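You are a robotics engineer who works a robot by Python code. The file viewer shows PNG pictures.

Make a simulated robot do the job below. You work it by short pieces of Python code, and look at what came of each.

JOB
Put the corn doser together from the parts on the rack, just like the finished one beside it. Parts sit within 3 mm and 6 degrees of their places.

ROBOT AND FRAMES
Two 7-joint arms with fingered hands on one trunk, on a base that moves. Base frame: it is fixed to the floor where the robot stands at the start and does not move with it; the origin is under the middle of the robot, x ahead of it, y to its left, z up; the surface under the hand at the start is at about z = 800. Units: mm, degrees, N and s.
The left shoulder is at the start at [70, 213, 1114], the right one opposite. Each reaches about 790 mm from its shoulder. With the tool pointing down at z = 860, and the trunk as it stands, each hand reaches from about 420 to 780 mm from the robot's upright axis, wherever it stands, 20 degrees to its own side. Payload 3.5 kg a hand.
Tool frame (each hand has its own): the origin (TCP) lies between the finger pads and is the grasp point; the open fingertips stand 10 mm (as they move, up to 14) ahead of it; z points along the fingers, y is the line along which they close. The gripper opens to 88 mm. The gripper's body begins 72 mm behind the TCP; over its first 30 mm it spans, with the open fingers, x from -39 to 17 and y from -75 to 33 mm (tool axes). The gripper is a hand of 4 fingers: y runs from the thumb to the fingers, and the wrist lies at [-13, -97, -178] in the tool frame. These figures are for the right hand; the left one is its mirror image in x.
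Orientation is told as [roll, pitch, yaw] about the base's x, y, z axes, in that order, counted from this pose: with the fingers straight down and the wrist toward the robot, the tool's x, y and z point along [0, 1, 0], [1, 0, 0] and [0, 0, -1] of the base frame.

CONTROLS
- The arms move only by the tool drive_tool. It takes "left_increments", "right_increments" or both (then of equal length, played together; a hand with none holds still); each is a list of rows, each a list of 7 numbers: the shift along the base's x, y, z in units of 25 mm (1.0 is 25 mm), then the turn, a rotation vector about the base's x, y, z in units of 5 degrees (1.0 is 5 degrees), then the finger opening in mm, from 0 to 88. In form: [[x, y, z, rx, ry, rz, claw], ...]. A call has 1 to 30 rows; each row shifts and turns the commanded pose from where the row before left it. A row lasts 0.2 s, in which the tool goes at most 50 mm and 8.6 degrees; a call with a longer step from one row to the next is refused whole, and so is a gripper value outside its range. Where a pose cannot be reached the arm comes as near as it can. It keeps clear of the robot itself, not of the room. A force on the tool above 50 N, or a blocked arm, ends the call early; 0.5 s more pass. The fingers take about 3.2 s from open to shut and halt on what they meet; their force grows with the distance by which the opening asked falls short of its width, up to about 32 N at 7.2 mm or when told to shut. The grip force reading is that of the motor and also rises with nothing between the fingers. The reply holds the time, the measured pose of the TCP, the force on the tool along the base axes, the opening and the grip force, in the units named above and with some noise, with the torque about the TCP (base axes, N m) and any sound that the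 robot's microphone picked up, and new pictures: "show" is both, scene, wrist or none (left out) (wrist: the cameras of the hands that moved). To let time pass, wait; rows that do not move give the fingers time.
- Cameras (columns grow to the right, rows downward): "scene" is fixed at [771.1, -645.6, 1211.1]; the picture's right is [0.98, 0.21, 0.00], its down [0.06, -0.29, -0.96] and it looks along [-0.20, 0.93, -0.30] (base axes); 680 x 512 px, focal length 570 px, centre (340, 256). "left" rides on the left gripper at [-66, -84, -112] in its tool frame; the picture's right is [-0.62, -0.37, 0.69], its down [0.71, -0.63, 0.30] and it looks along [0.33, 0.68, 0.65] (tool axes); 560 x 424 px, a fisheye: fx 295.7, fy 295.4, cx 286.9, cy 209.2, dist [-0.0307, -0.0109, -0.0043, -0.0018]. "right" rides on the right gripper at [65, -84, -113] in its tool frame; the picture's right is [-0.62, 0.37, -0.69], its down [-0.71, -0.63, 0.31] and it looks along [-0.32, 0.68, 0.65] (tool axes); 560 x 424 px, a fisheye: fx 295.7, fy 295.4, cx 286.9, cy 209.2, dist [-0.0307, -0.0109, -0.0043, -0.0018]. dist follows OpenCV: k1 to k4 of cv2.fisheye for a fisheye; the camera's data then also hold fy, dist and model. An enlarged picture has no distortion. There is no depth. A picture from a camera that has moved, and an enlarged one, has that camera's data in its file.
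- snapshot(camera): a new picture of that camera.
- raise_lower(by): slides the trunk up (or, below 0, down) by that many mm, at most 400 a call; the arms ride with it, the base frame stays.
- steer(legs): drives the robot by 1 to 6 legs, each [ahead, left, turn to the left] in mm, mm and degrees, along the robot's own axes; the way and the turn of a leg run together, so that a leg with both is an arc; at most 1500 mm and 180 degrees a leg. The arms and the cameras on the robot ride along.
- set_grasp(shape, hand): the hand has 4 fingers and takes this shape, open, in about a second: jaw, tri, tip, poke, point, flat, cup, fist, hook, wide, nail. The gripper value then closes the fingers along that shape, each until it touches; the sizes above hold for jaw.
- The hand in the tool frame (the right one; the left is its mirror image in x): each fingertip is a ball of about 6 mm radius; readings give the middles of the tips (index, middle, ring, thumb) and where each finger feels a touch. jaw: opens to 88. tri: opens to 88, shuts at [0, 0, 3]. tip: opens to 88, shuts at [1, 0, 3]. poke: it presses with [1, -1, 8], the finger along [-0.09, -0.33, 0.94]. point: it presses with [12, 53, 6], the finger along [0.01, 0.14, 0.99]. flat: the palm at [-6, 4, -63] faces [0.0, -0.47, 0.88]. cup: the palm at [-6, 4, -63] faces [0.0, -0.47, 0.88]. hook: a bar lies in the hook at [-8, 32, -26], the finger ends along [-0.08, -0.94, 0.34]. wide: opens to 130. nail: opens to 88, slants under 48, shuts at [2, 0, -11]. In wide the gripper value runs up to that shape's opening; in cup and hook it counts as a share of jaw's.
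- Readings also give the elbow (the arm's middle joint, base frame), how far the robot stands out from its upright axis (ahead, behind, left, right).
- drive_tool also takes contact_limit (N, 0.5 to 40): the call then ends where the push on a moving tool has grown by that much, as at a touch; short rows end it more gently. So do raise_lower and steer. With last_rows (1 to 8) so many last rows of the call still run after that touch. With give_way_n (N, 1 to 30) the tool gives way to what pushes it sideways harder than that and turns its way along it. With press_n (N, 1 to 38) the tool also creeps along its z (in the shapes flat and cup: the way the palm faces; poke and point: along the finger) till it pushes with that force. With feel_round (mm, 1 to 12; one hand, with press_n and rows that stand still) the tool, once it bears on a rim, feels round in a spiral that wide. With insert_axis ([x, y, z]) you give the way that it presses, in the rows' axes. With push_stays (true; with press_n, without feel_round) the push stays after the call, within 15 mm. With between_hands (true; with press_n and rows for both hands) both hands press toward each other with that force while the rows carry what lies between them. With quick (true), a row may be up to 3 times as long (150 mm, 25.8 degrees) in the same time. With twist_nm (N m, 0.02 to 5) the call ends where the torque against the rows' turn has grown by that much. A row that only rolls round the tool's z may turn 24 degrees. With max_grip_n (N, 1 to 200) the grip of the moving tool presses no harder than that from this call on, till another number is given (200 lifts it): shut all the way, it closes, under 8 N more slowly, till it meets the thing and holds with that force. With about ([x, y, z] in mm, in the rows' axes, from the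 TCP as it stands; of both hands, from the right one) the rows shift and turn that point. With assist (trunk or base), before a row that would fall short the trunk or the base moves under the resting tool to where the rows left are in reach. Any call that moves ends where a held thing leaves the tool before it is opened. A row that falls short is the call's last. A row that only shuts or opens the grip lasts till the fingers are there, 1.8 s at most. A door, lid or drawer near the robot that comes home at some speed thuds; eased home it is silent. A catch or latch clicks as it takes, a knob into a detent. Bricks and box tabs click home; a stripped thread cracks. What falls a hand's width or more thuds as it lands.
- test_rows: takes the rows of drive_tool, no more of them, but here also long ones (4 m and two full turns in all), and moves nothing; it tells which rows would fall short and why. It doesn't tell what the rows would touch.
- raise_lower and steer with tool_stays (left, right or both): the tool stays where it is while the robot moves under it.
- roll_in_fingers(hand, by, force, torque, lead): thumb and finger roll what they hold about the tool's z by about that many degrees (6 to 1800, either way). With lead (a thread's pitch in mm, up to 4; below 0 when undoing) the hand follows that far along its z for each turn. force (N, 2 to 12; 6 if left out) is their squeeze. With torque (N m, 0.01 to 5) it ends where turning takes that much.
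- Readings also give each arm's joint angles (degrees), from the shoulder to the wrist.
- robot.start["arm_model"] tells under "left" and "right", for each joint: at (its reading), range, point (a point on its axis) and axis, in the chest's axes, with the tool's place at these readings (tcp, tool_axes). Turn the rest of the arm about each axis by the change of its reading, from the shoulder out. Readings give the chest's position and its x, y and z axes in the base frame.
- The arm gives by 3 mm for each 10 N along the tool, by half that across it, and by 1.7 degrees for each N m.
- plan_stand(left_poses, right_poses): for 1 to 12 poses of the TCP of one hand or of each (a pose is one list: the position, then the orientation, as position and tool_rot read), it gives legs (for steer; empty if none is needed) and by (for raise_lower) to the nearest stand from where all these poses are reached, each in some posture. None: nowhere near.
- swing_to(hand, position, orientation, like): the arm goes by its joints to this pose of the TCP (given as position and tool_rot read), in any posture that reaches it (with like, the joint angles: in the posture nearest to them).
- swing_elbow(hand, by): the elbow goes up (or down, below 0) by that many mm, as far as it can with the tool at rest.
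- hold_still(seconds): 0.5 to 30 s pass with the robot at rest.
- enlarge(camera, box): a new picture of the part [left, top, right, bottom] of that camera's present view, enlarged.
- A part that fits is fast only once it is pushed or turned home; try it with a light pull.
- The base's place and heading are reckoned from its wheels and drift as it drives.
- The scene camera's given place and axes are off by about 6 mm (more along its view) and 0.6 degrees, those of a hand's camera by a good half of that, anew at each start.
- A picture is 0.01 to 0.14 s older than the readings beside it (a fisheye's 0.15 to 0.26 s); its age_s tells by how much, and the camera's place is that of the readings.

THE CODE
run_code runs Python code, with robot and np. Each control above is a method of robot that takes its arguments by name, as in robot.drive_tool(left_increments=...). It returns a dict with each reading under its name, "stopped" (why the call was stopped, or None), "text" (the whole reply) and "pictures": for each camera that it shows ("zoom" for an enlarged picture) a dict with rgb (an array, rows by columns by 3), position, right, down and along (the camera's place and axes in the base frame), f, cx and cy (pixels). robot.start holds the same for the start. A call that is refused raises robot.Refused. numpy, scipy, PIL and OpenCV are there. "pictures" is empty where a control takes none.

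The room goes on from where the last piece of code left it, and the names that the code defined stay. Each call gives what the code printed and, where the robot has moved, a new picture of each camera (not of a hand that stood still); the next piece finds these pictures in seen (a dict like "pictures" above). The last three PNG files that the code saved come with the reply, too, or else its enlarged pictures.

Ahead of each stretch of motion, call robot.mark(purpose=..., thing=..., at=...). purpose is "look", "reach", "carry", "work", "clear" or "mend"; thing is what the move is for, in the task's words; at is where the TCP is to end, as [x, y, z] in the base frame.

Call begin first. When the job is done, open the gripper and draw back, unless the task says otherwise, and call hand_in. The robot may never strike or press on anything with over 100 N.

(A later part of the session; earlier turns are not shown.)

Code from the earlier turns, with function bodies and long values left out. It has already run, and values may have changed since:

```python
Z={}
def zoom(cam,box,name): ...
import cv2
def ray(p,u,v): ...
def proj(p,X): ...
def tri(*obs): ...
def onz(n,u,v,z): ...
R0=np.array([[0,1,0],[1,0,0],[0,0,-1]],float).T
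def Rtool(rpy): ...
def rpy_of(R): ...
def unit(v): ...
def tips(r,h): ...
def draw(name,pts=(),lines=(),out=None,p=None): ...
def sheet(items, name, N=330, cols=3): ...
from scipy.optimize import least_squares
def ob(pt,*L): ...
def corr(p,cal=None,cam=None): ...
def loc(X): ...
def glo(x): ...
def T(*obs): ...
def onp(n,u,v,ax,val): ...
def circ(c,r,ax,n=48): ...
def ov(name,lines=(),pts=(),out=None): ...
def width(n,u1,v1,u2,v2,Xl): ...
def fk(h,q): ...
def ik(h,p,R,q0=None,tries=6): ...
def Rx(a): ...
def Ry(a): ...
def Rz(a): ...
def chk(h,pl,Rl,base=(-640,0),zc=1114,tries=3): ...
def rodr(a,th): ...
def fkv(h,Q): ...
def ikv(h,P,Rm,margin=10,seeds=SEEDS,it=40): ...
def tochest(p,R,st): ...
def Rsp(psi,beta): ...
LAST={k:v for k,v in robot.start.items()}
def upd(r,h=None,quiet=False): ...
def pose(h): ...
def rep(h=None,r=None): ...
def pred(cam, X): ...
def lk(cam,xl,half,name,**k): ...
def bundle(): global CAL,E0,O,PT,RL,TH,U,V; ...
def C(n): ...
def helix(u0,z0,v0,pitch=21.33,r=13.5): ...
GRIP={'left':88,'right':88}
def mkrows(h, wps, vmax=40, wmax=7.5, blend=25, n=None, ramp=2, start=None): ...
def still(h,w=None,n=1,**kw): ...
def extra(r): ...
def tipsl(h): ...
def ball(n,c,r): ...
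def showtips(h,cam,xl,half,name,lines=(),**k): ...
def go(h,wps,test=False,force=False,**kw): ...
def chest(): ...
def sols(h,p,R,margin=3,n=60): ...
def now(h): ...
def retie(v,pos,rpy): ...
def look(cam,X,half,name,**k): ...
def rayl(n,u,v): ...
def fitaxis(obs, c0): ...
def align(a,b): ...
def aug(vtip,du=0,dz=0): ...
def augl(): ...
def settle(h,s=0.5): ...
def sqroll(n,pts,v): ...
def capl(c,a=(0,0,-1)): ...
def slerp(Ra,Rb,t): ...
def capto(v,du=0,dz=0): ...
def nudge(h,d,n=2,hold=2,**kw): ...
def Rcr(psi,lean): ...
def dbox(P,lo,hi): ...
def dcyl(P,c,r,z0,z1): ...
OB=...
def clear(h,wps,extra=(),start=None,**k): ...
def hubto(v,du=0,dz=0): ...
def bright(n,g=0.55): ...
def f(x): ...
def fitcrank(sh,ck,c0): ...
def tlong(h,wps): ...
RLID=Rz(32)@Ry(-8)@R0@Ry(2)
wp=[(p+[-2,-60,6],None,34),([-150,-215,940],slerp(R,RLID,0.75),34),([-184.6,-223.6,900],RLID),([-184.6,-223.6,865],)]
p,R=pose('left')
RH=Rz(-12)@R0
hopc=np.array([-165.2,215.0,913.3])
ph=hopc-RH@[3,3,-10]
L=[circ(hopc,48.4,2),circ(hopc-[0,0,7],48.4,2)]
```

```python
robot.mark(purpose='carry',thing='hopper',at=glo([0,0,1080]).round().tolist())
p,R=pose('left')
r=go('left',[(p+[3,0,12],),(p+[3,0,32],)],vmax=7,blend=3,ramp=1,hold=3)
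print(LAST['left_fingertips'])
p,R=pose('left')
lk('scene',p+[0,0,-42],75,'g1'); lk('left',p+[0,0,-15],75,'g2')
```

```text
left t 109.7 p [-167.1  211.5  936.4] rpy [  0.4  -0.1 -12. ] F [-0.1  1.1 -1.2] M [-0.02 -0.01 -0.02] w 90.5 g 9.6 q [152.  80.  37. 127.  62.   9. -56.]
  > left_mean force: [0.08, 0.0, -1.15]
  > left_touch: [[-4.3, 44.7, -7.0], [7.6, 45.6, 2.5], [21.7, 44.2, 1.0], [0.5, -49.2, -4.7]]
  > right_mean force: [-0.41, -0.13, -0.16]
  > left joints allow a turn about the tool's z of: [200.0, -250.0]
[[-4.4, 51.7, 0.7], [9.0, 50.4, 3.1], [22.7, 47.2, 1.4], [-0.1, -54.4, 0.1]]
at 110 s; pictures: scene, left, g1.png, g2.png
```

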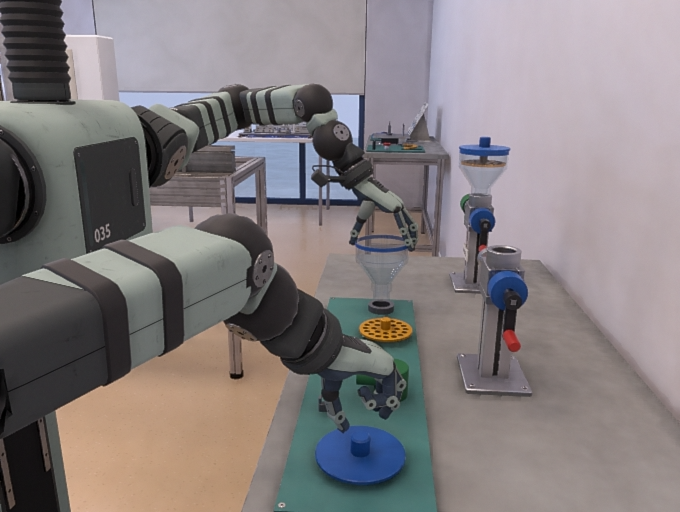

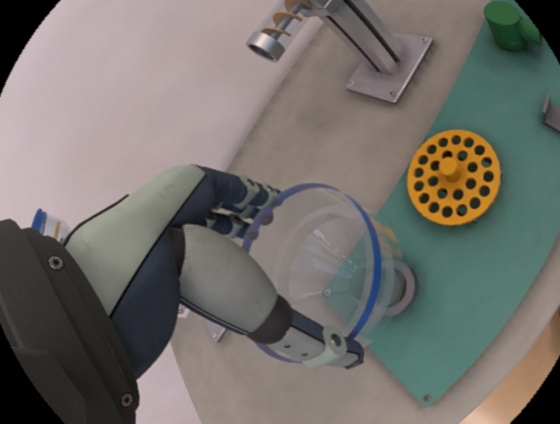

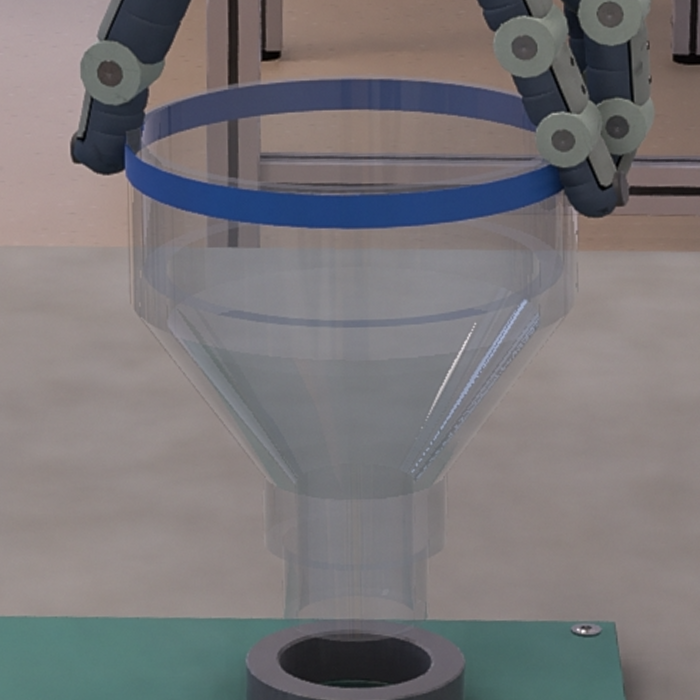

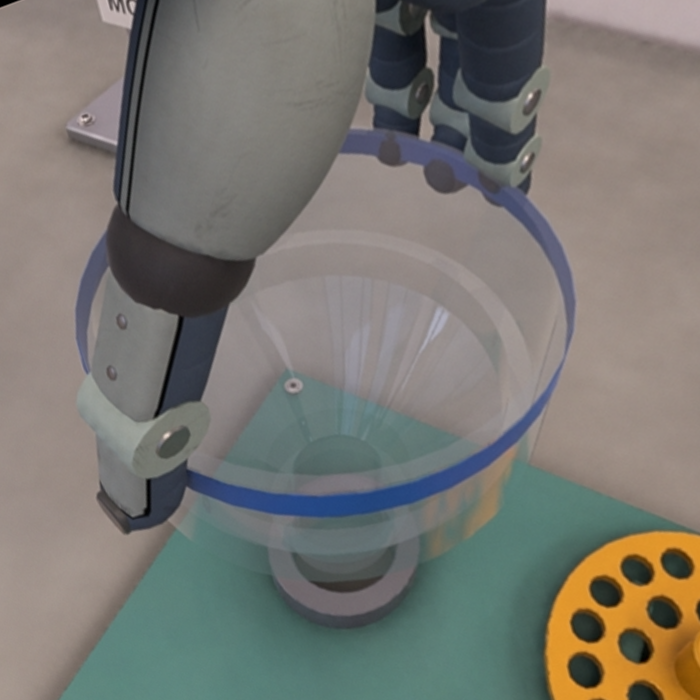

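```python
def fitcirc(obs,c0,a0,fixaxis=False,offs=()):
    # obs: (view,u,v,radius,s) s along the axis from the centre
    a0=unit(a0); e1=unit(np.cross(a0,[0.3,0.5,0.81])); e2=np.cross(a0,e1); t=np.linspace(0,2*np.pi,721)
    RY=[rayl(n,u,v) for n,u,v,_,_ in obs]
    def f(x):
        a=unit(a0+x[3]*e1+x[4]*e2); b1=unit(np.cross(a,e2)); b2=np.cross(a,b1); r=[]
        for (n,u,v,rad,s),(o,d) in zip(obs,RY):
            P=x[:3]+s*a+rad*(np.outer(np.cos(t),b1)+np.outer(np.sin(t),b2))-o
            Q=P-np.outer(P@d,d); i=np.linalg.norm(Q[:-1],axis=1).argmin(); tg=unit(Q[i+1]-Q[i-1 if i else -2])
            r.append(Q[i]@np.cross(d,tg))
        return np.r_[r,x[3:5]*(1000 if fixaxis else 2)]
    s=least_squares(f,np.r_[c0,0,0],diff_step=None,x_scale=[1,1,1,.02,.02]); a=unit(a0+s.x[3]*e1+s.x[4]*e2)
    print('centre',s.x[:3].round(1),'axis',a,'res',s.fun[:-2].round(1)); return s.x[:3],a
c,a=fitcirc([('g1',126,142,48.4,0),('g1',352,79,48.4,0),('g1',352,195,48.4,0),('g1',352,228,48.4,-7.4),('g1',200,182,48.4,0),('g1',500,181,48.4,0),('g2',330,491,48.4,0),('g2',330,517,48.4,-7.4),('g2',350,129,48.4,0),('g2',576,308,48.4,0),('g2',76,310,48.4,0)],[-167,216,942],[0,0,1])
ov('g1',[circ(c,48.4,a),circ(c-92*a,19.2,a),circ(c-104*a,15.3,a)])
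ov('g2',[circ(c,48.4,a),circ(c-79*a,12.5,a),circ(c-92*a,19.2,a),circ(c-104*a,15.3,a)])
```

```text
centre [-167.1  217.3  940.8] axis [-0.014  0.012  1.   ] res [ 0.3  0.2 -0.1  0.4 -0.3 -0.2  0.3 -0.5 -0.2 -0.4 -0.6]
at 110 s; pictures: g1_o.png, g2_o.png
```

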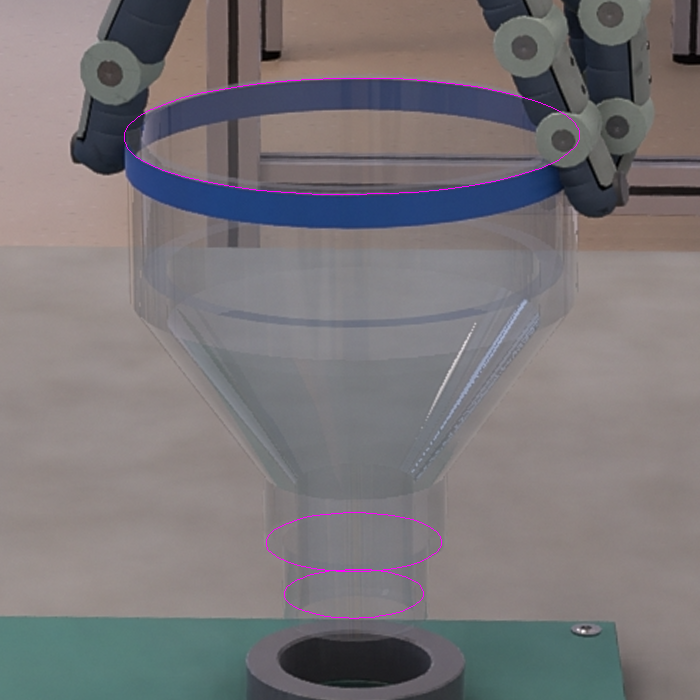

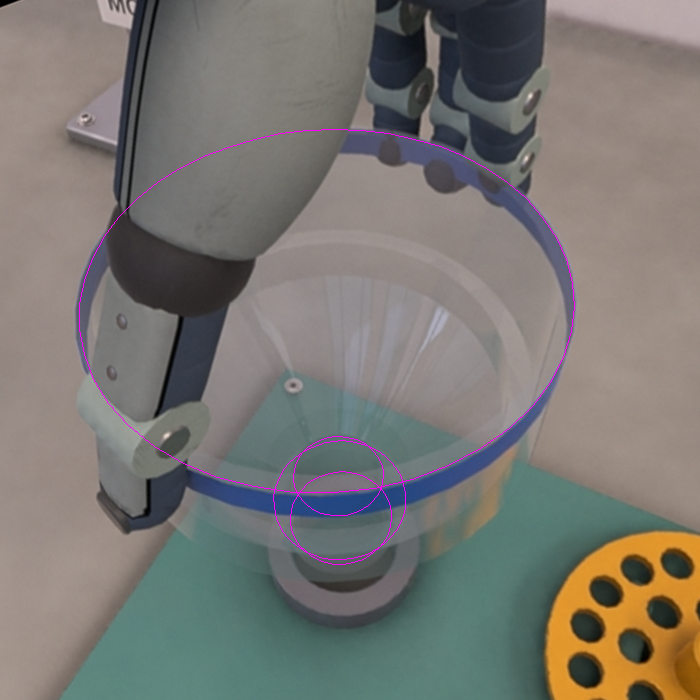

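```python
p,R=pose('left'); hc_t=R.T@(c-p); ha_t=R.T@a; print(hc_t,ha_t)
RP=Rz(-18)@align(a,[0,0,1])@R
def hopto(z,du=0,dv=0): return np.array([du,dv,z])-RP@hc_t
wp=[(hopto(1070,-135,170),),(hopto(1135,-25,30),RP),(hopto(1128),),(hopto(1110),)]
wp[0]=(wp[0][0],slerp(R,RP,0.4))
r=go('left',wp,vmax=28,blend=14,hold=4)
print(LAST['left_fingertips'])
def hopl():
    p,R=pose('left'); c=p+R@hc_t; a=R@ha_t
    return [circ(c,48.4,a),circ(c-92*a,19.2,a),circ(c-109*a,15.3,a),circ([0,0,993.9],23,2),circ([0,0,993.9],18,2)]
for cam,n,x,hf in [('scene','g1',[0,0,1045],75),('left','g2',[0,0,1040],110),('left','g3',[0,0,997],35)]:
    lk(cam,x,hf,n,save=False); ov(n,hopl(),out=n)
```

```text
[ 5.729 -1.267 -4.367] [ 0.015 -0.015 -1.   ]
left t 114.6 p [  -0.6   -4.3 1105.2] rpy [  0.9   0.6 -30. ] F [ 0.6 -0.6 -1.1] M [0.02 0.02 0.01] w 92.6 g 9.3 q [135.  21.  55.  71.  50. -28. -55.]
  > left_mean force: [0.09, 0.16, -1.04]
  > left_touch: [[-4.1, 45.9, -8.1], [9.1, 46.8, 2.9], [21.7, 45.2, 0.5], [1.2, -48.5, -6.4]]
  > right_mean force: [-0.01, 0.05, -0.04]
  > left joints allow a turn about the tool's z of: [60.0, -70.0]
[[-4.4, 51.7, 0.7], [9.0, 51.3, 2.9], [22.9, 48.7, 1.0], [0.5, -52.8, 0.4]]
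at 115 s; pictures: scene, left, g1.png, g2.png, g3.png
```

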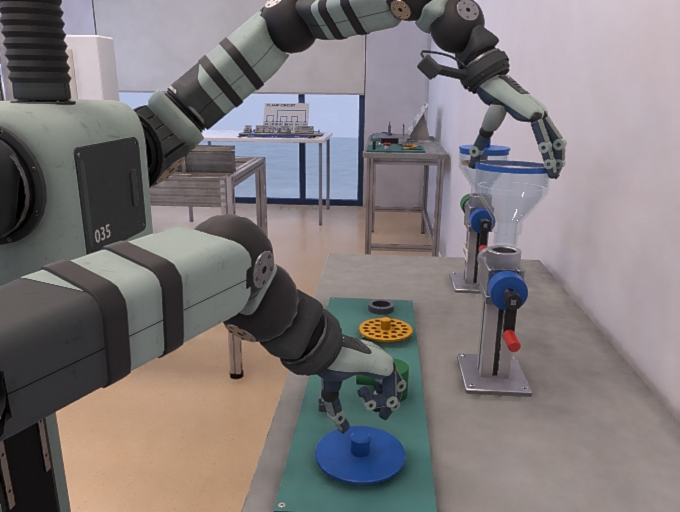

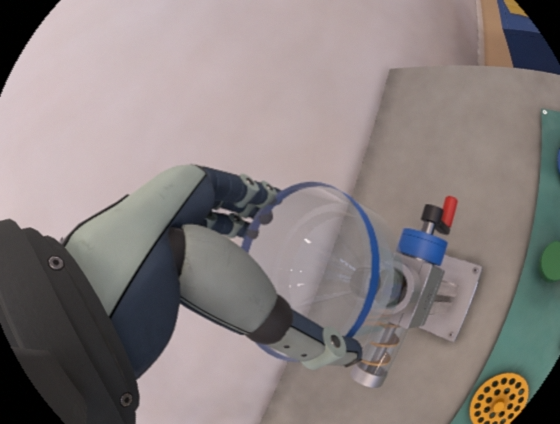

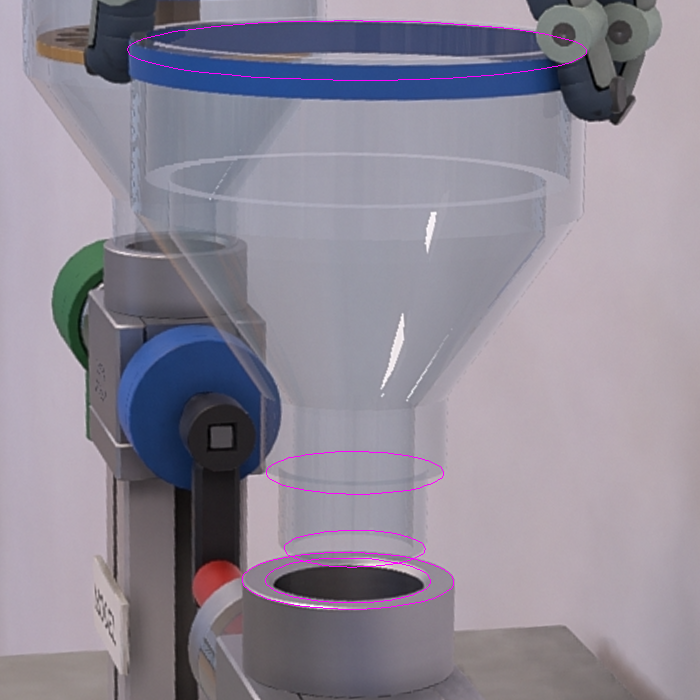

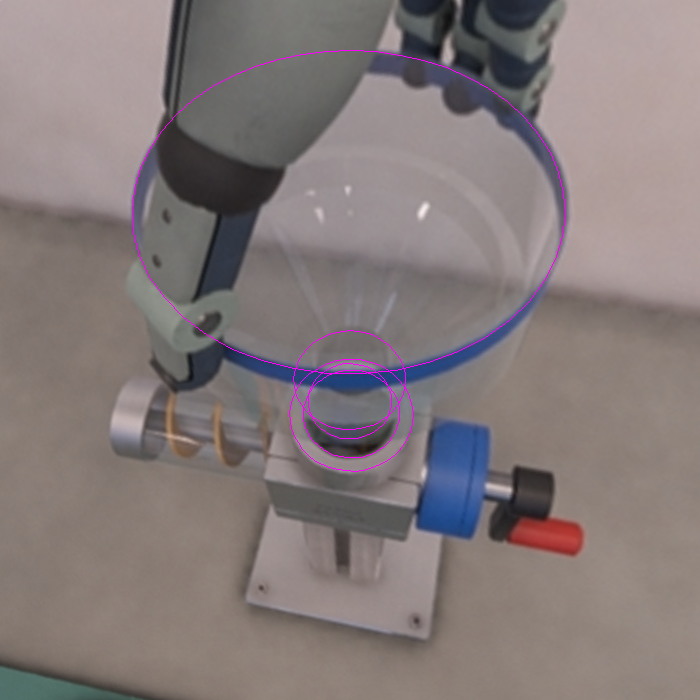

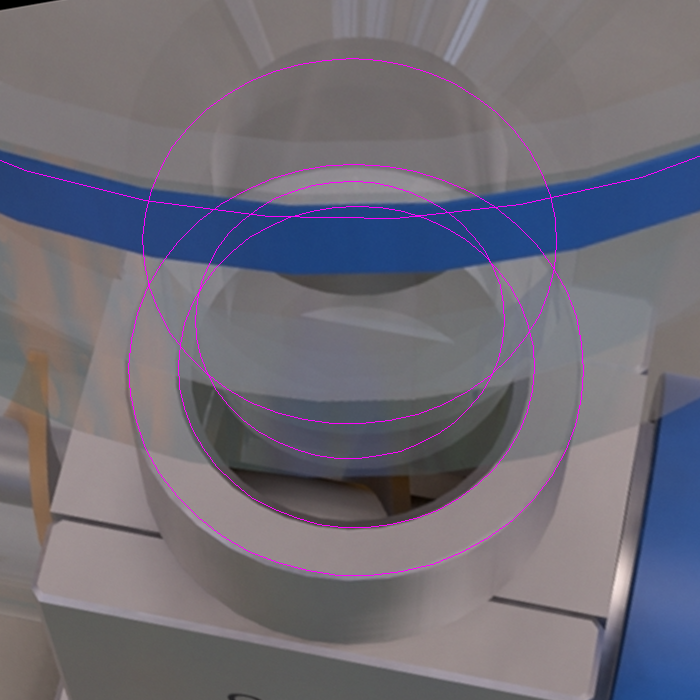

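```python
p,R=pose('left'); d=np.array([-0.9,0,0])
r=go('left',[(p+d+[0,0,-4],),(p+d+[0,0,-34],)],vmax=3,blend=1,ramp=0,contact_limit=9)
settle('left')
for cam,n,x,hf in [('scene','g1',[0,0,1035],75),('left','g2',[0,0,1030],100)]:
    lk(cam,x,hf,n,save=False); ov(n,[circ([0,0,1086],48.4,2),circ([0,0,993.9],19.2,2)],out=n)
```

```text
left t 116.4 p [  -1.9   -6.2 1095.5] rpy [  0.9   0.7 -30. ] F [0.1 0.6 1.4] M [-0.    0.04 -0.04] w 93.2 g 10.2 q [134.  21.  55.  73.  49. -27. -54.]
STOPPED stopped in row 7 (left hand): the force on the tool changed by as much as was asked; the commanded pose now lies on the row's line, as far along as the tool got
  > left_touch: [[-4.8, 46.0, -8.4], [8.5, 47.3, 3.4], [22.3, 46.0, 1.0], [0.5, -47.6, -6.3]]
  > left joints allow a turn about the tool's z of: [60.0, -70.0]
  > stopped in row 7 (left hand): the force on the tool changed by as much as was asked; the commanded pose now lies on the row's line, as far along as the tool got
left t 116.9 p [  -1.9   -5.8 1095.5] rpy [  0.9   0.7 -30. ] F [-1.   0.8  0.8] M [ 0.01  0.04 -0.02] w 93.2 g 10.0 q [134.  21.  55.  73.  49. -27. -54.]
  > left_mean force: [-0.84, 0.46, 1.19]
  > left_touch: [[-5.5, 46.4, -8.4], [9.1, 47.0, 3.9], [21.8, 44.7, 0.8], [1.6, -48.5, -6.6]]
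  > right_mean force: [0.27, -0.11, -0.09]
at 117 s; pictures: scene, left, g1.png, g2.png
```

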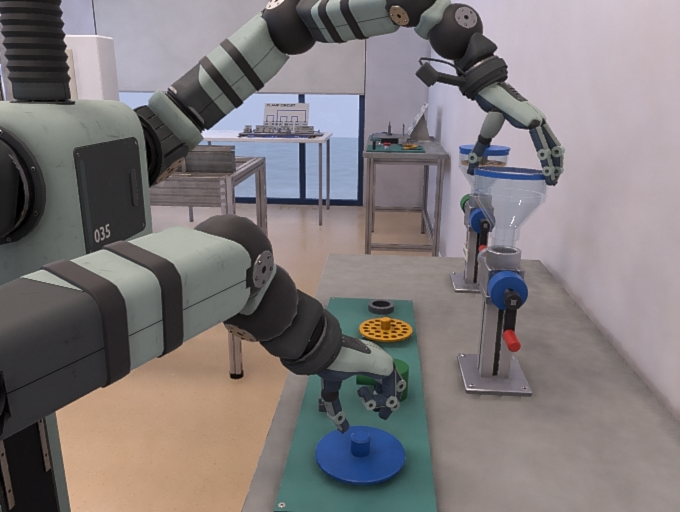

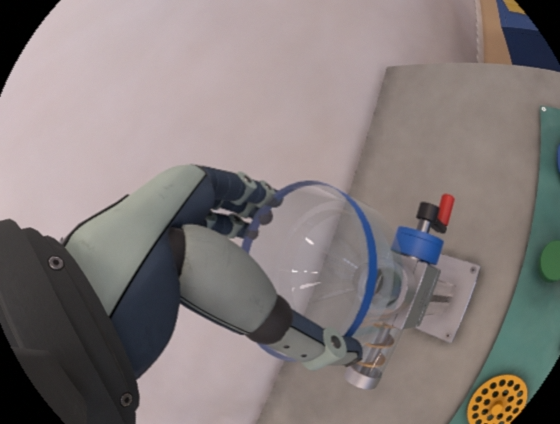

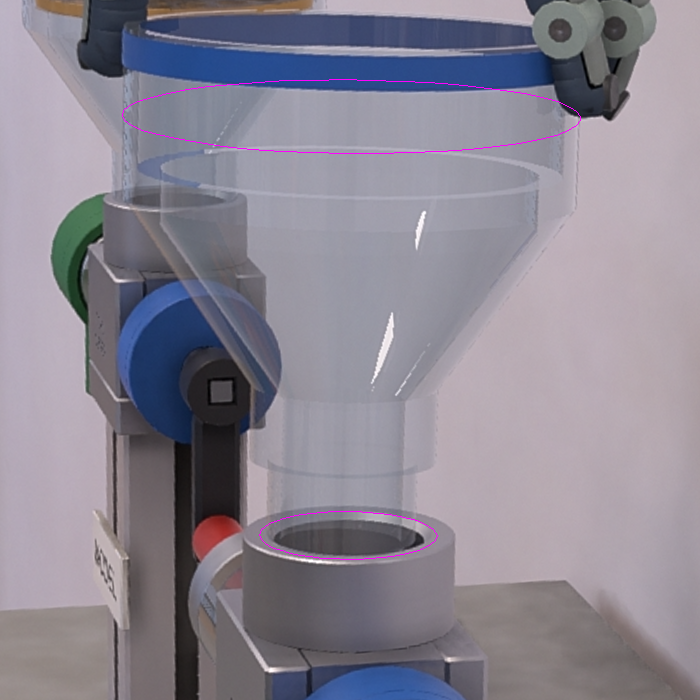

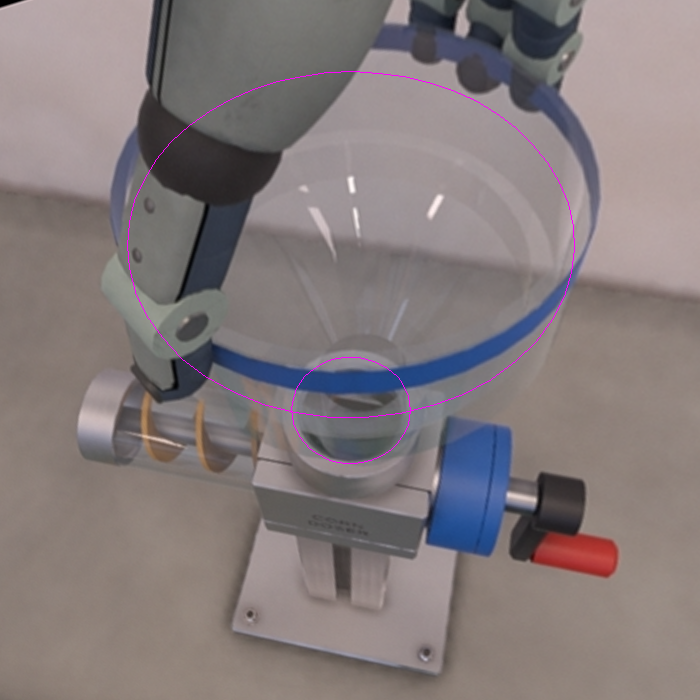

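```python
def contrast(n):
    im=Z[n]['rgb']; lab=cv2.cvtColor(im,cv2.COLOR_RGB2LAB); lab[...,0]=cv2.createCLAHE(5,(3,3)).apply(lab[...,0]); Z[n]['rgb']=cv2.cvtColor(lab,cv2.COLOR_LAB2RGB)
for cam,n,x,hf in [('scene','g3',[0,0,1000],30),('left','g4',[0,0,1000],35)]:
    lk(cam,x,hf,n,save=False); contrast(n); ov(n,[glo([[0,0,985],[0,0,1030]]),circ([0,0,993.9],23,2)],out=n)
c,a=fitcirc([('g1',123,39,48.4,0),('g1',352,15,48.4,0),('g1',352,59,48.4,0),('g1',352,92,48.4,-7.4),('g1',200,52,48.4,0),('g1',500,56,48.4,0),('g2',350,370,48.4,0),('g2',350,393,48.4,-7.4),('g2',400,24,48.4,0),('g2',600,192,48.4,0),('g2',111,195,48.4,0)],[0,0,1100],[0,0,1])
print(c-109*a)
```

```text
centre [  -0.4   -0.3 1102.6] axis [0.022 0.048 0.999] res [-0.5 -0.5 -0.1  0.7 -0.3  0.1  0.3  0.2  0.6  0.1  0.4]
[ -2.883  -5.516 993.792]
at 117 s; pictures: g3.png, g4.png
```

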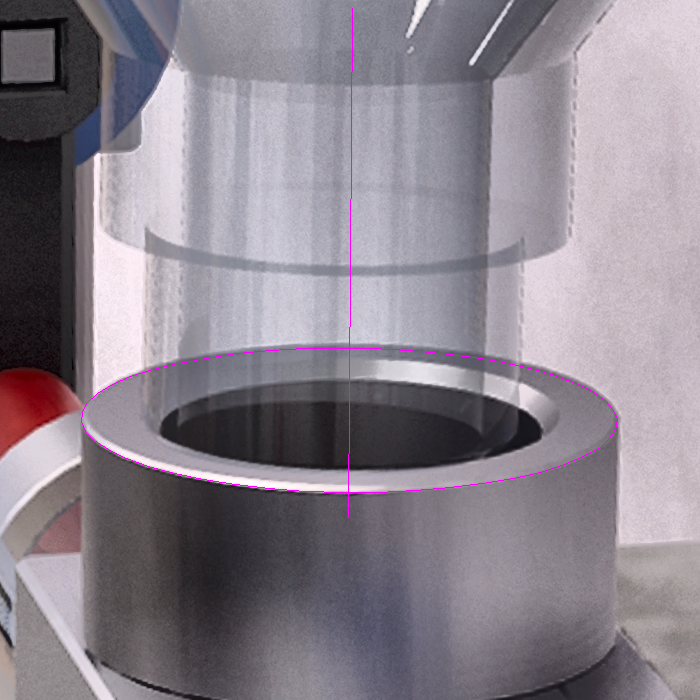

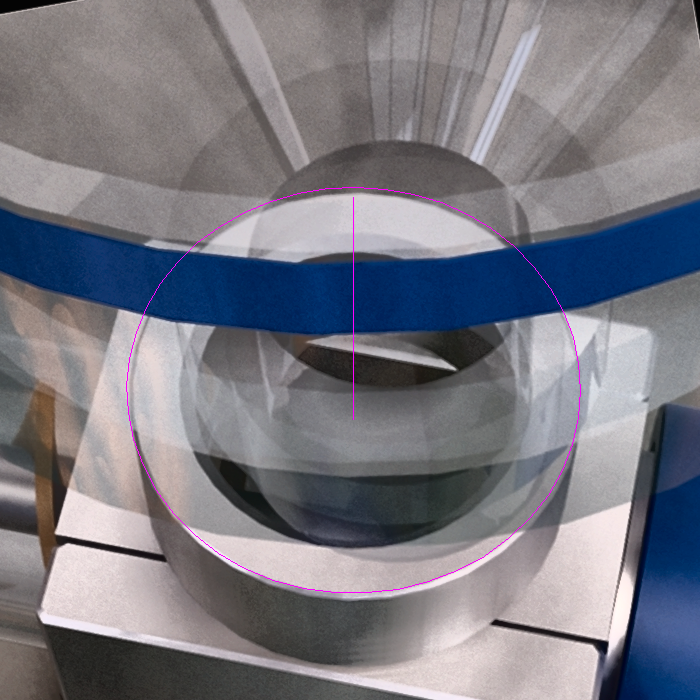

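```python
robot.mark(purpose='mend',thing='hopper',at=glo([0,-4,1098]).round().tolist())
b=np.array([-2.7,-5.0,993.9]); a=unit(c-b)
p,R=pose('left'); dR=align(a,[0,0,1]); p2=np.array([0,0,997.5])+dR@(p-b); print(p2-p)
r=go('left',[(p+[0,0,3.5],),(p2+[0,0,1],dR@R)],vmax=3,wmax=1.5,blend=0,ramp=0,hold=4,max_grip_n=14)
print(LAST['left_fingertips'])
def hopviews():
    lk('scene',[0,0,1045],75,'g1')
    for cam,n,x,hf in [('scene','g3',[0,0,1000],30),('left','g4',[0,0,1000],35)]:
        lk(cam,x,hf,n,save=False); contrast(n); ov(n,[glo([[0,0,985],[0,0,1030]]),circ([0,0,993.9],23,2)],out=n)
hopviews()
```

```text
[0.585 0.639 3.469]
left t 118.5 p [  -1.8   -3.7 1099.5] rpy [  3.5   0.7 -30.2] F [ 0.2  0.6 -0.9] M [-0.05 -0.01  0.  ] w 92.1 g 13.8 q [136.  20.  54.  73.  50. -26. -55.]
  > left_mean force: [-0.01, -0.06, -0.86]
  > left_touch: [[-4.8, 46.0, -6.2], [9.1, 47.0, 3.5], [22.3, 43.8, 1.2], [1.5, -49.3, -5.3]]
  > right_mean force: [0.29, -0.01, 0.03]
  > left joints allow a turn about the tool's z of: [60.0, -70.0]
[[-4.9, 53.3, 1.3], [9.2, 50.3, 3.3], [22.8, 48.0, 1.2], [0.0, -53.0, -0.8]]
at 119 s; pictures: scene, left, g1.png, g3.png, g4.png
```

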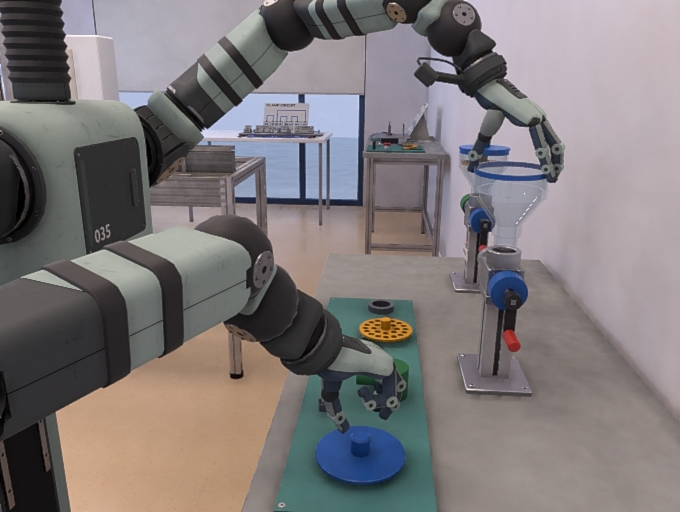

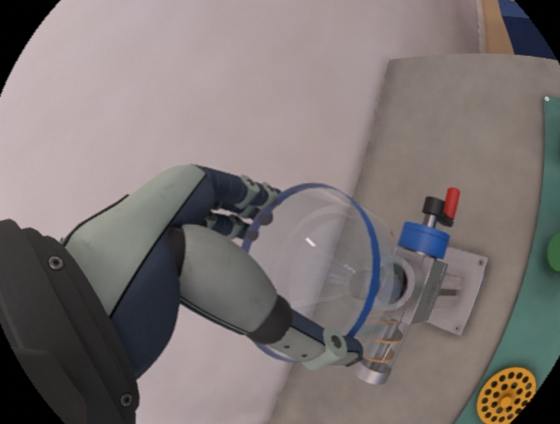

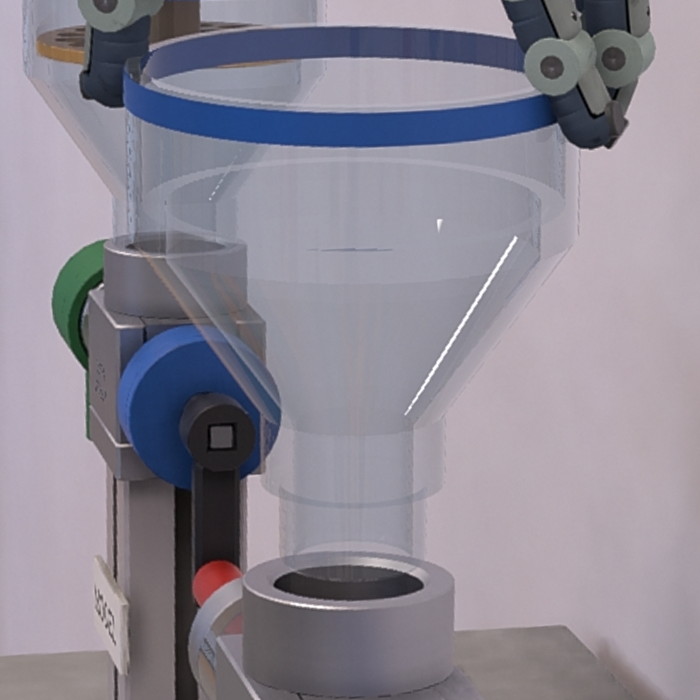

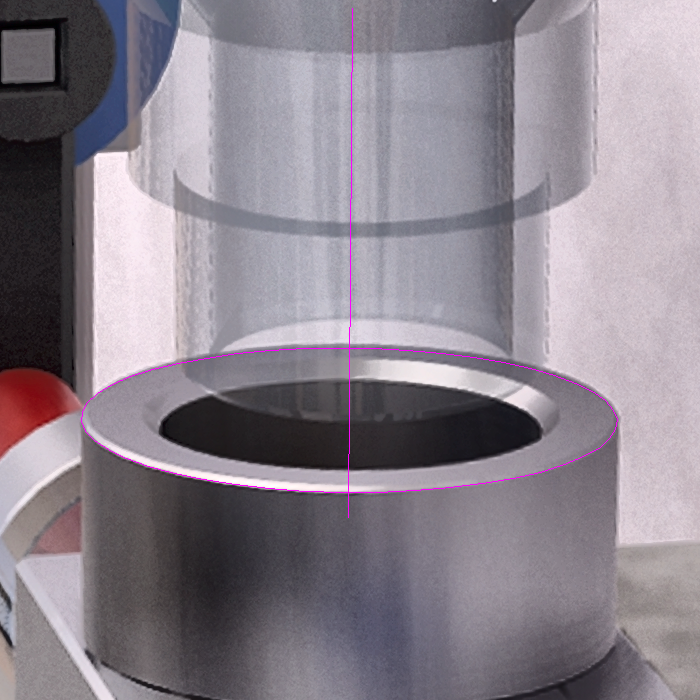

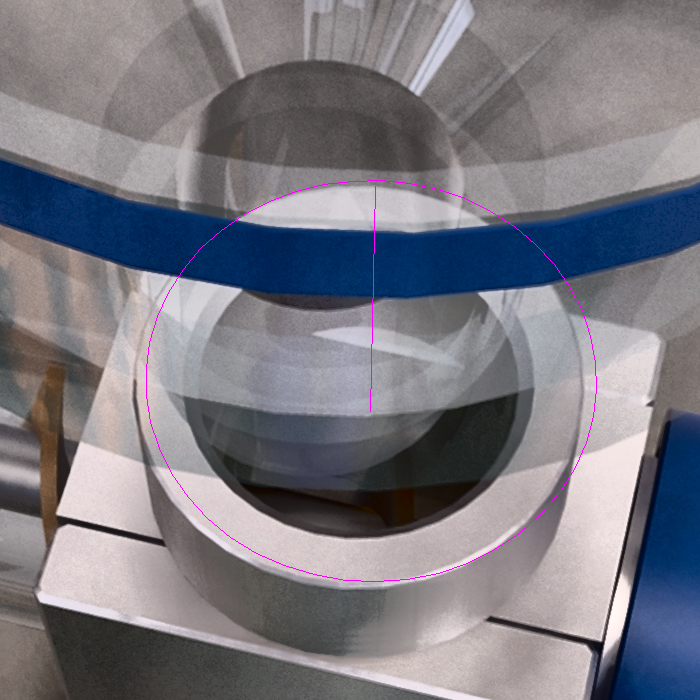

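```python
lk('left',[0,0,1080],75,'g2',save=False)
b=np.array([2.2,5.0,997.5])
p,R=pose('left'); dR=Rx(-2.3)@Ry(0.7); p2=np.array([0,0.4,996])+dR@(p-b); print(p2-p)
r=go('left',[(p2,dR@R)],vmax=3,wmax=1.3,blend=0,ramp=0,hold=4)
hopviews()
```

```text
[-0.954 -0.498 -1.193]
left t 119.8 p [  -3.4   -4.9 1098.7] rpy [  1.2   0.5 -30.1] F [-0.1  0.  -1.9] M [-0.02  0.02 -0.02] w 92.0 g 14.6 q [135.  22.  54.  73.  49. -26. -54.]
  > left_mean force: [0.05, 0.11, -1.11]
  > left_touch: [[-5.0, 45.7, -5.5], [9.8, 47.2, 3.0], [21.8, 43.6, 1.0], [1.0, -49.0, -5.9]]
  > right_mean force: [-0.36, 0.07, -0.13]
  > left joints allow a turn about the tool's z of: [60.0, -70.0]
at 120 s; pictures: scene, g1.png, g3.png, g4.png
```

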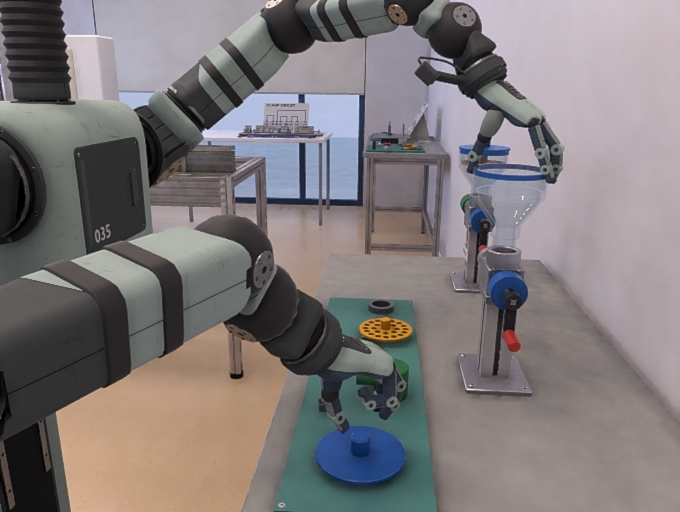

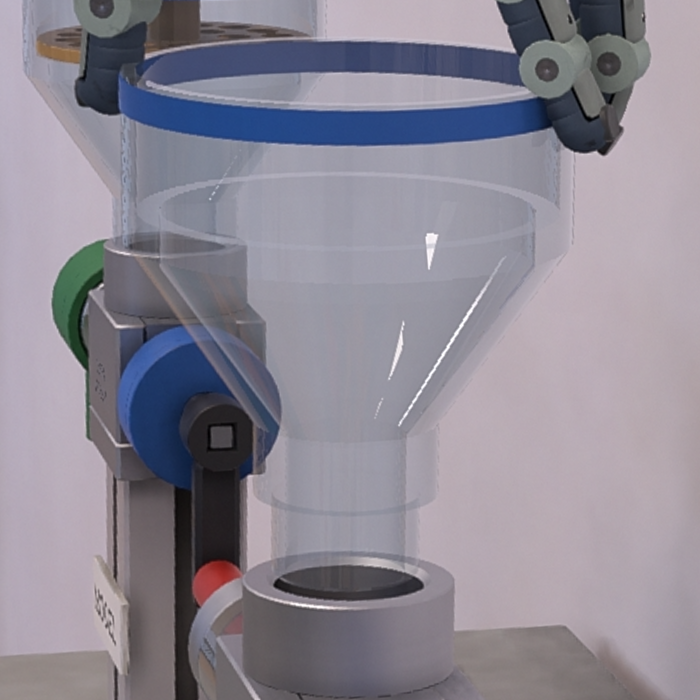

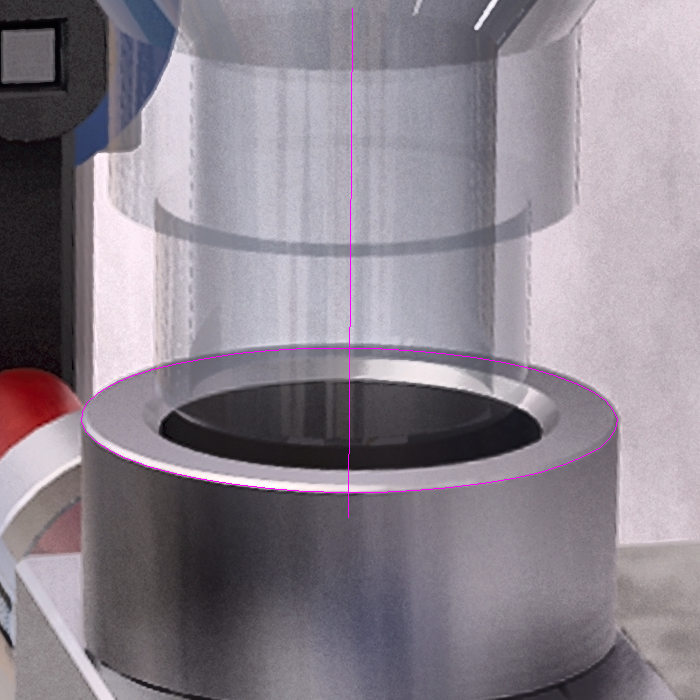

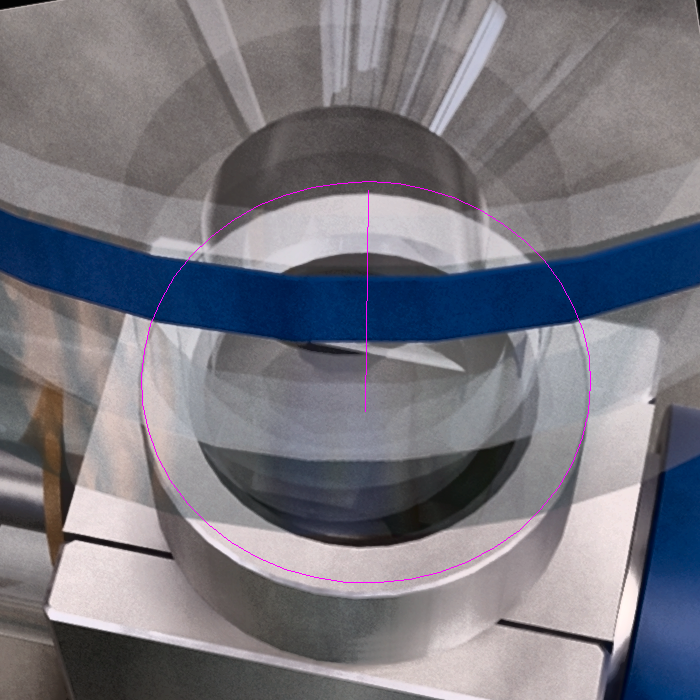

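```python
robot.mark(purpose='carry',thing='hopper',at=glo([-3,-6,1080]).round().tolist())
p,R=pose('left'); d=np.array([0.3,-1.7,0])
r=go('left',[(p+d+[0,0,-0.7],),(p+d+[0,0,-24],)],vmax=2,blend=0,ramp=0,contact_limit=3.5)
settle('left')
hopviews()
```

```text
left t 123.0 p [  -0.3   -5.6 1080.1] rpy [  1.2   0.5 -30.1] F [ 0.9  0.7 -0.3] M [-0.07 -0.05  0.02] w 92.1 g 14.6 q [133.  22.  54.  76.  48. -24. -53.]
STOPPED stopped in row 13 (left hand): the force on the tool changed by as much as was asked; the commanded pose now lies on the row's line, as far along as the tool got
  > left_touch: [[-5.5, 45.1, -6.2], [9.2, 46.0, 3.1], [21.9, 44.1, 0.2], [1.6, -49.4, -5.8]]
  > left joints allow a turn about the tool's z of: [70.0, -80.0]
  > stopped in row 13 (left hand): the force on the tool changed by as much as was asked; the commanded pose now lies on the row's line, as far along as the tool got
left t 123.5 p [  -0.7   -5.5 1080.2] rpy [  1.3   0.3 -30.1] F [-0.1 -0.4 -1. ] M [-0.04 -0.05 -0.02] w 92.1 g 13.4 q [134.  22.  54.  76.  48. -24. -53.]
  > left_mean force: [0.08, 0.09, -0.31]
  > left_touch: [[-5.2, 44.7, -6.1], [8.5, 45.9, 2.9], [21.7, 44.6, 1.0], [1.0, -48.9, -6.3]]
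  > right_mean force: [0.35, -0.06, -0.11]
at 123 s; pictures: scene, left, g1.png, g3.png, g4.png
```

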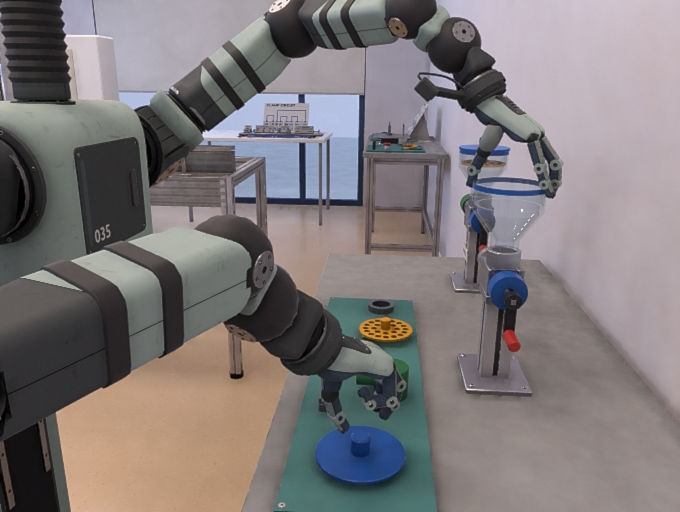

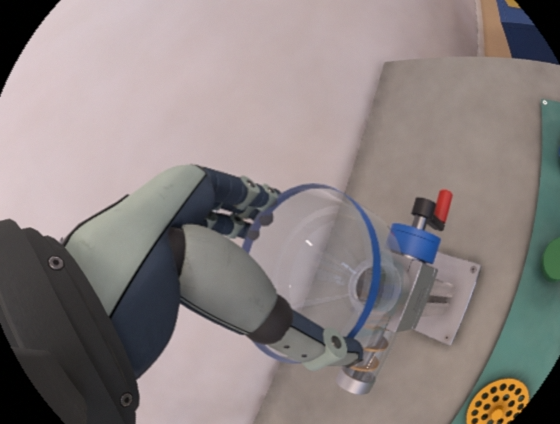

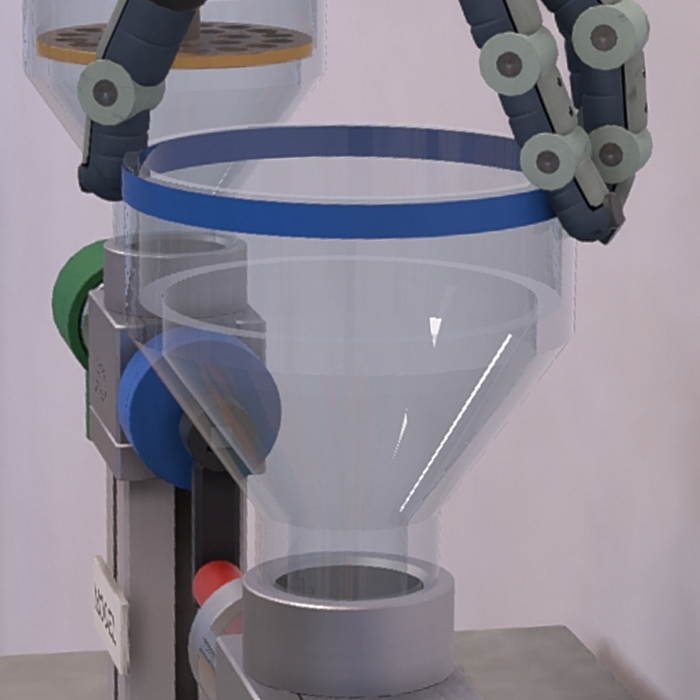

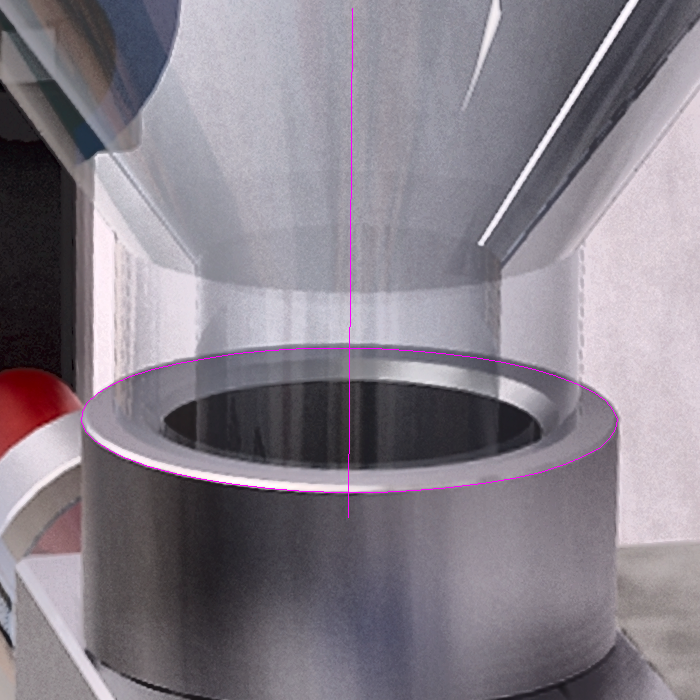

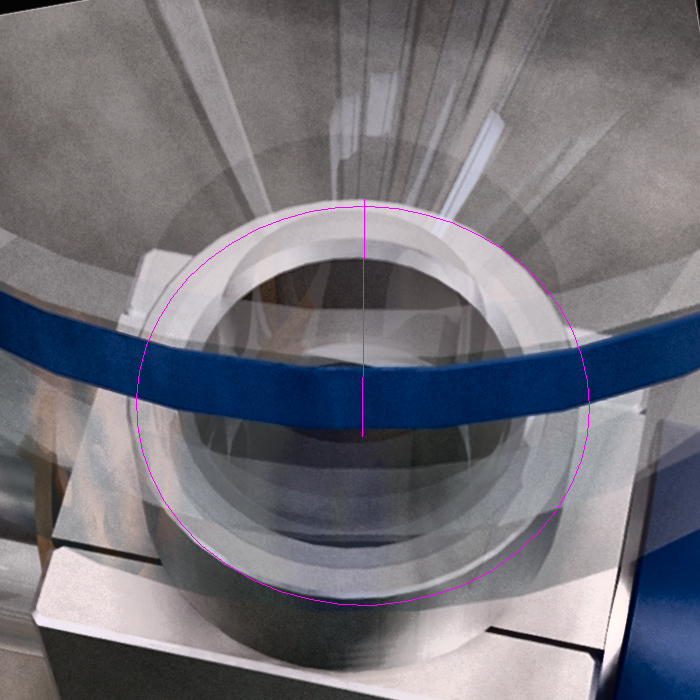

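```python
robot.mark(purpose='work',thing='hopper',at=glo([-1,-5.5,1079]).round().tolist())
r=nudge('left',[0,0,-12],n=6,hold=2,contact_limit=12)
lk('scene',[0,0,1045],75,'g1',save=False); ov('g1',[circ([0,0,1086],48.4,2)],out='g1')
```

```text
left t 125.1 p [  -1.7   -7.4 1079.6] rpy [  1.1  -0.  -30.1] F [-0.8  1.1  3. ] M [0.05 0.09 0.01] w 90.2 g 14.3 q [134.  23.  54.  76.  47. -23. -53.]
STOPPED stopped in row 6 (left hand): the force on the tool changed by as much as was asked; the commanded pose now lies on the row's line, as far along as the tool got
  > left_touch: [[-5.0, 45.4, -6.2], [9.7, 46.2, 4.0], [22.0, 43.1, 0.9], [-0.2, -50.2, -5.1]]
  > left joints allow a turn about the tool's z of: [70.0, -80.0]
  > stopped in row 6 (left hand): the force on the tool changed by as much as was asked; the commanded pose now lies on the row's line, as far along as the tool got
at 125 s; pictures: scene, g1.png
```

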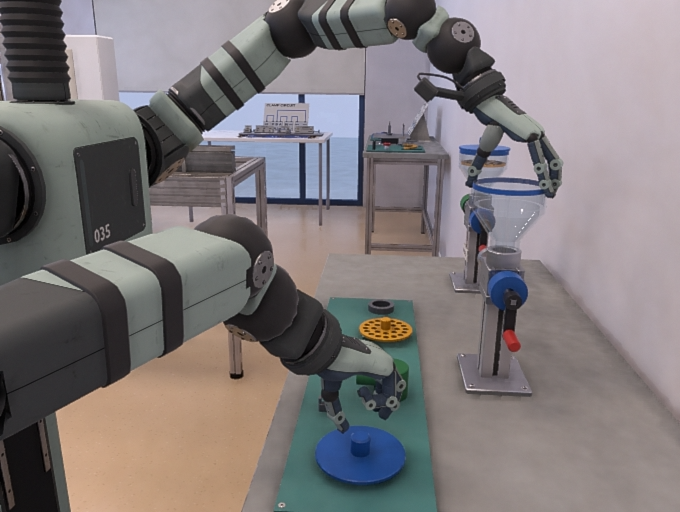

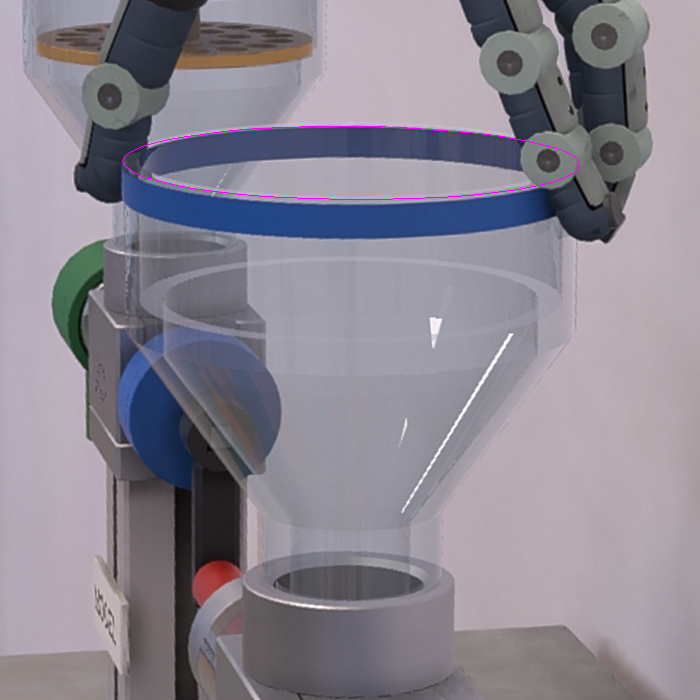

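```python
lk('scene',[-158,105,828],50,'g6')
sv=onp('g5',470,460,2,838.6)-[1,0,0]; print(sv)
robot.mark(purpose='clear',thing='hopper',at=glo([-10,0,1120]).round().tolist())
r=still('left',110)
p,R=pose('left')
RS=Rz(-22)@R0
OB['hopper']=lambda P:np.minimum(dcyl(P,[0,0],48.5,1045,1086),dcyl(P,[0,0],35,994,1045))
robot.mark(purpose='reach',thing='sieve',at=glo(sv+[0,0,-3]).round().tolist())
wp=[(p+[0,0,38],None,108),([-115,75,1115],RS,90),(sv+[0,0,190],),(sv+[0,0,95],)]
clear('left',wp,np.array([[0,60,0,9],[23,60,0,9],[0,-60,0,9],[10,60,-25,12]]),blend=18)
r=go('left',wp,blend=18)
r=upd(robot.set_grasp(shape='tri',hand='left'),'left'); GRIP['left']=88; print(LAST['left_fingertips'])
L=[circ(sv,8,2),circ(sv-[0,0,17.3],43.8,2)]
showtips('left','left',sv+[0,0,-10],60,'g2',L)
lk('scene',[0,0,1045],75,'g1',save=False); ov('g1',[circ([0,0,1086],48.4,2)],out='g1')
```

```text
[-158.1  105.6  838.6]
left t 127.6 p [  -2.5   -7.1 1082.3] rpy [  1.1   0.3 -30.1] F [-0.5 -0.3  0.4] M [-0.03  0.03 -0.01] w 111.2 g 0.0 q [134.  22.  54.  76.  48. -24. -53.]
  > left_mean force: [-0.27, 0.2, -0.17]
  > right_mean force: [-0.06, 0.13, 0.01]
  > left joints allow a turn about the tool's z of: [70.0, -80.0]
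12 clearance (mm,row,sphere) {'hopper': (-1, 0, 0)}
left t 130.6 p [-159.   105.3  928.6] rpy [  0.    0.  -21.9] F [ 0.4 -0.7 -0.1] M [-0.   -0.03 -0.01] w 91.1 g 0.1 q [139.  60.  43. 130.  48.  11. -45.]
  > left joints allow a turn about the tool's z of: [180.0, -240.0]
left t 131.5 p [-158.8  105.6  928.8] rpy [  0.    0.  -21.9] F [-0.5 -0.3  0.3] M [ 0.01 -0.03  0.02] w 80.3 g 0.2 q [139.  60.  43. 130.  48.  11. -45.]
[[-8.1, 48.9, 1.6], [6.8, 49.4, 3.2], [21.1, -6.4, -41.9], [-1.1, -50.7, 0.6]]
at 132 s; pictures: scene, left, g6.png, g2.png, g1.png
```

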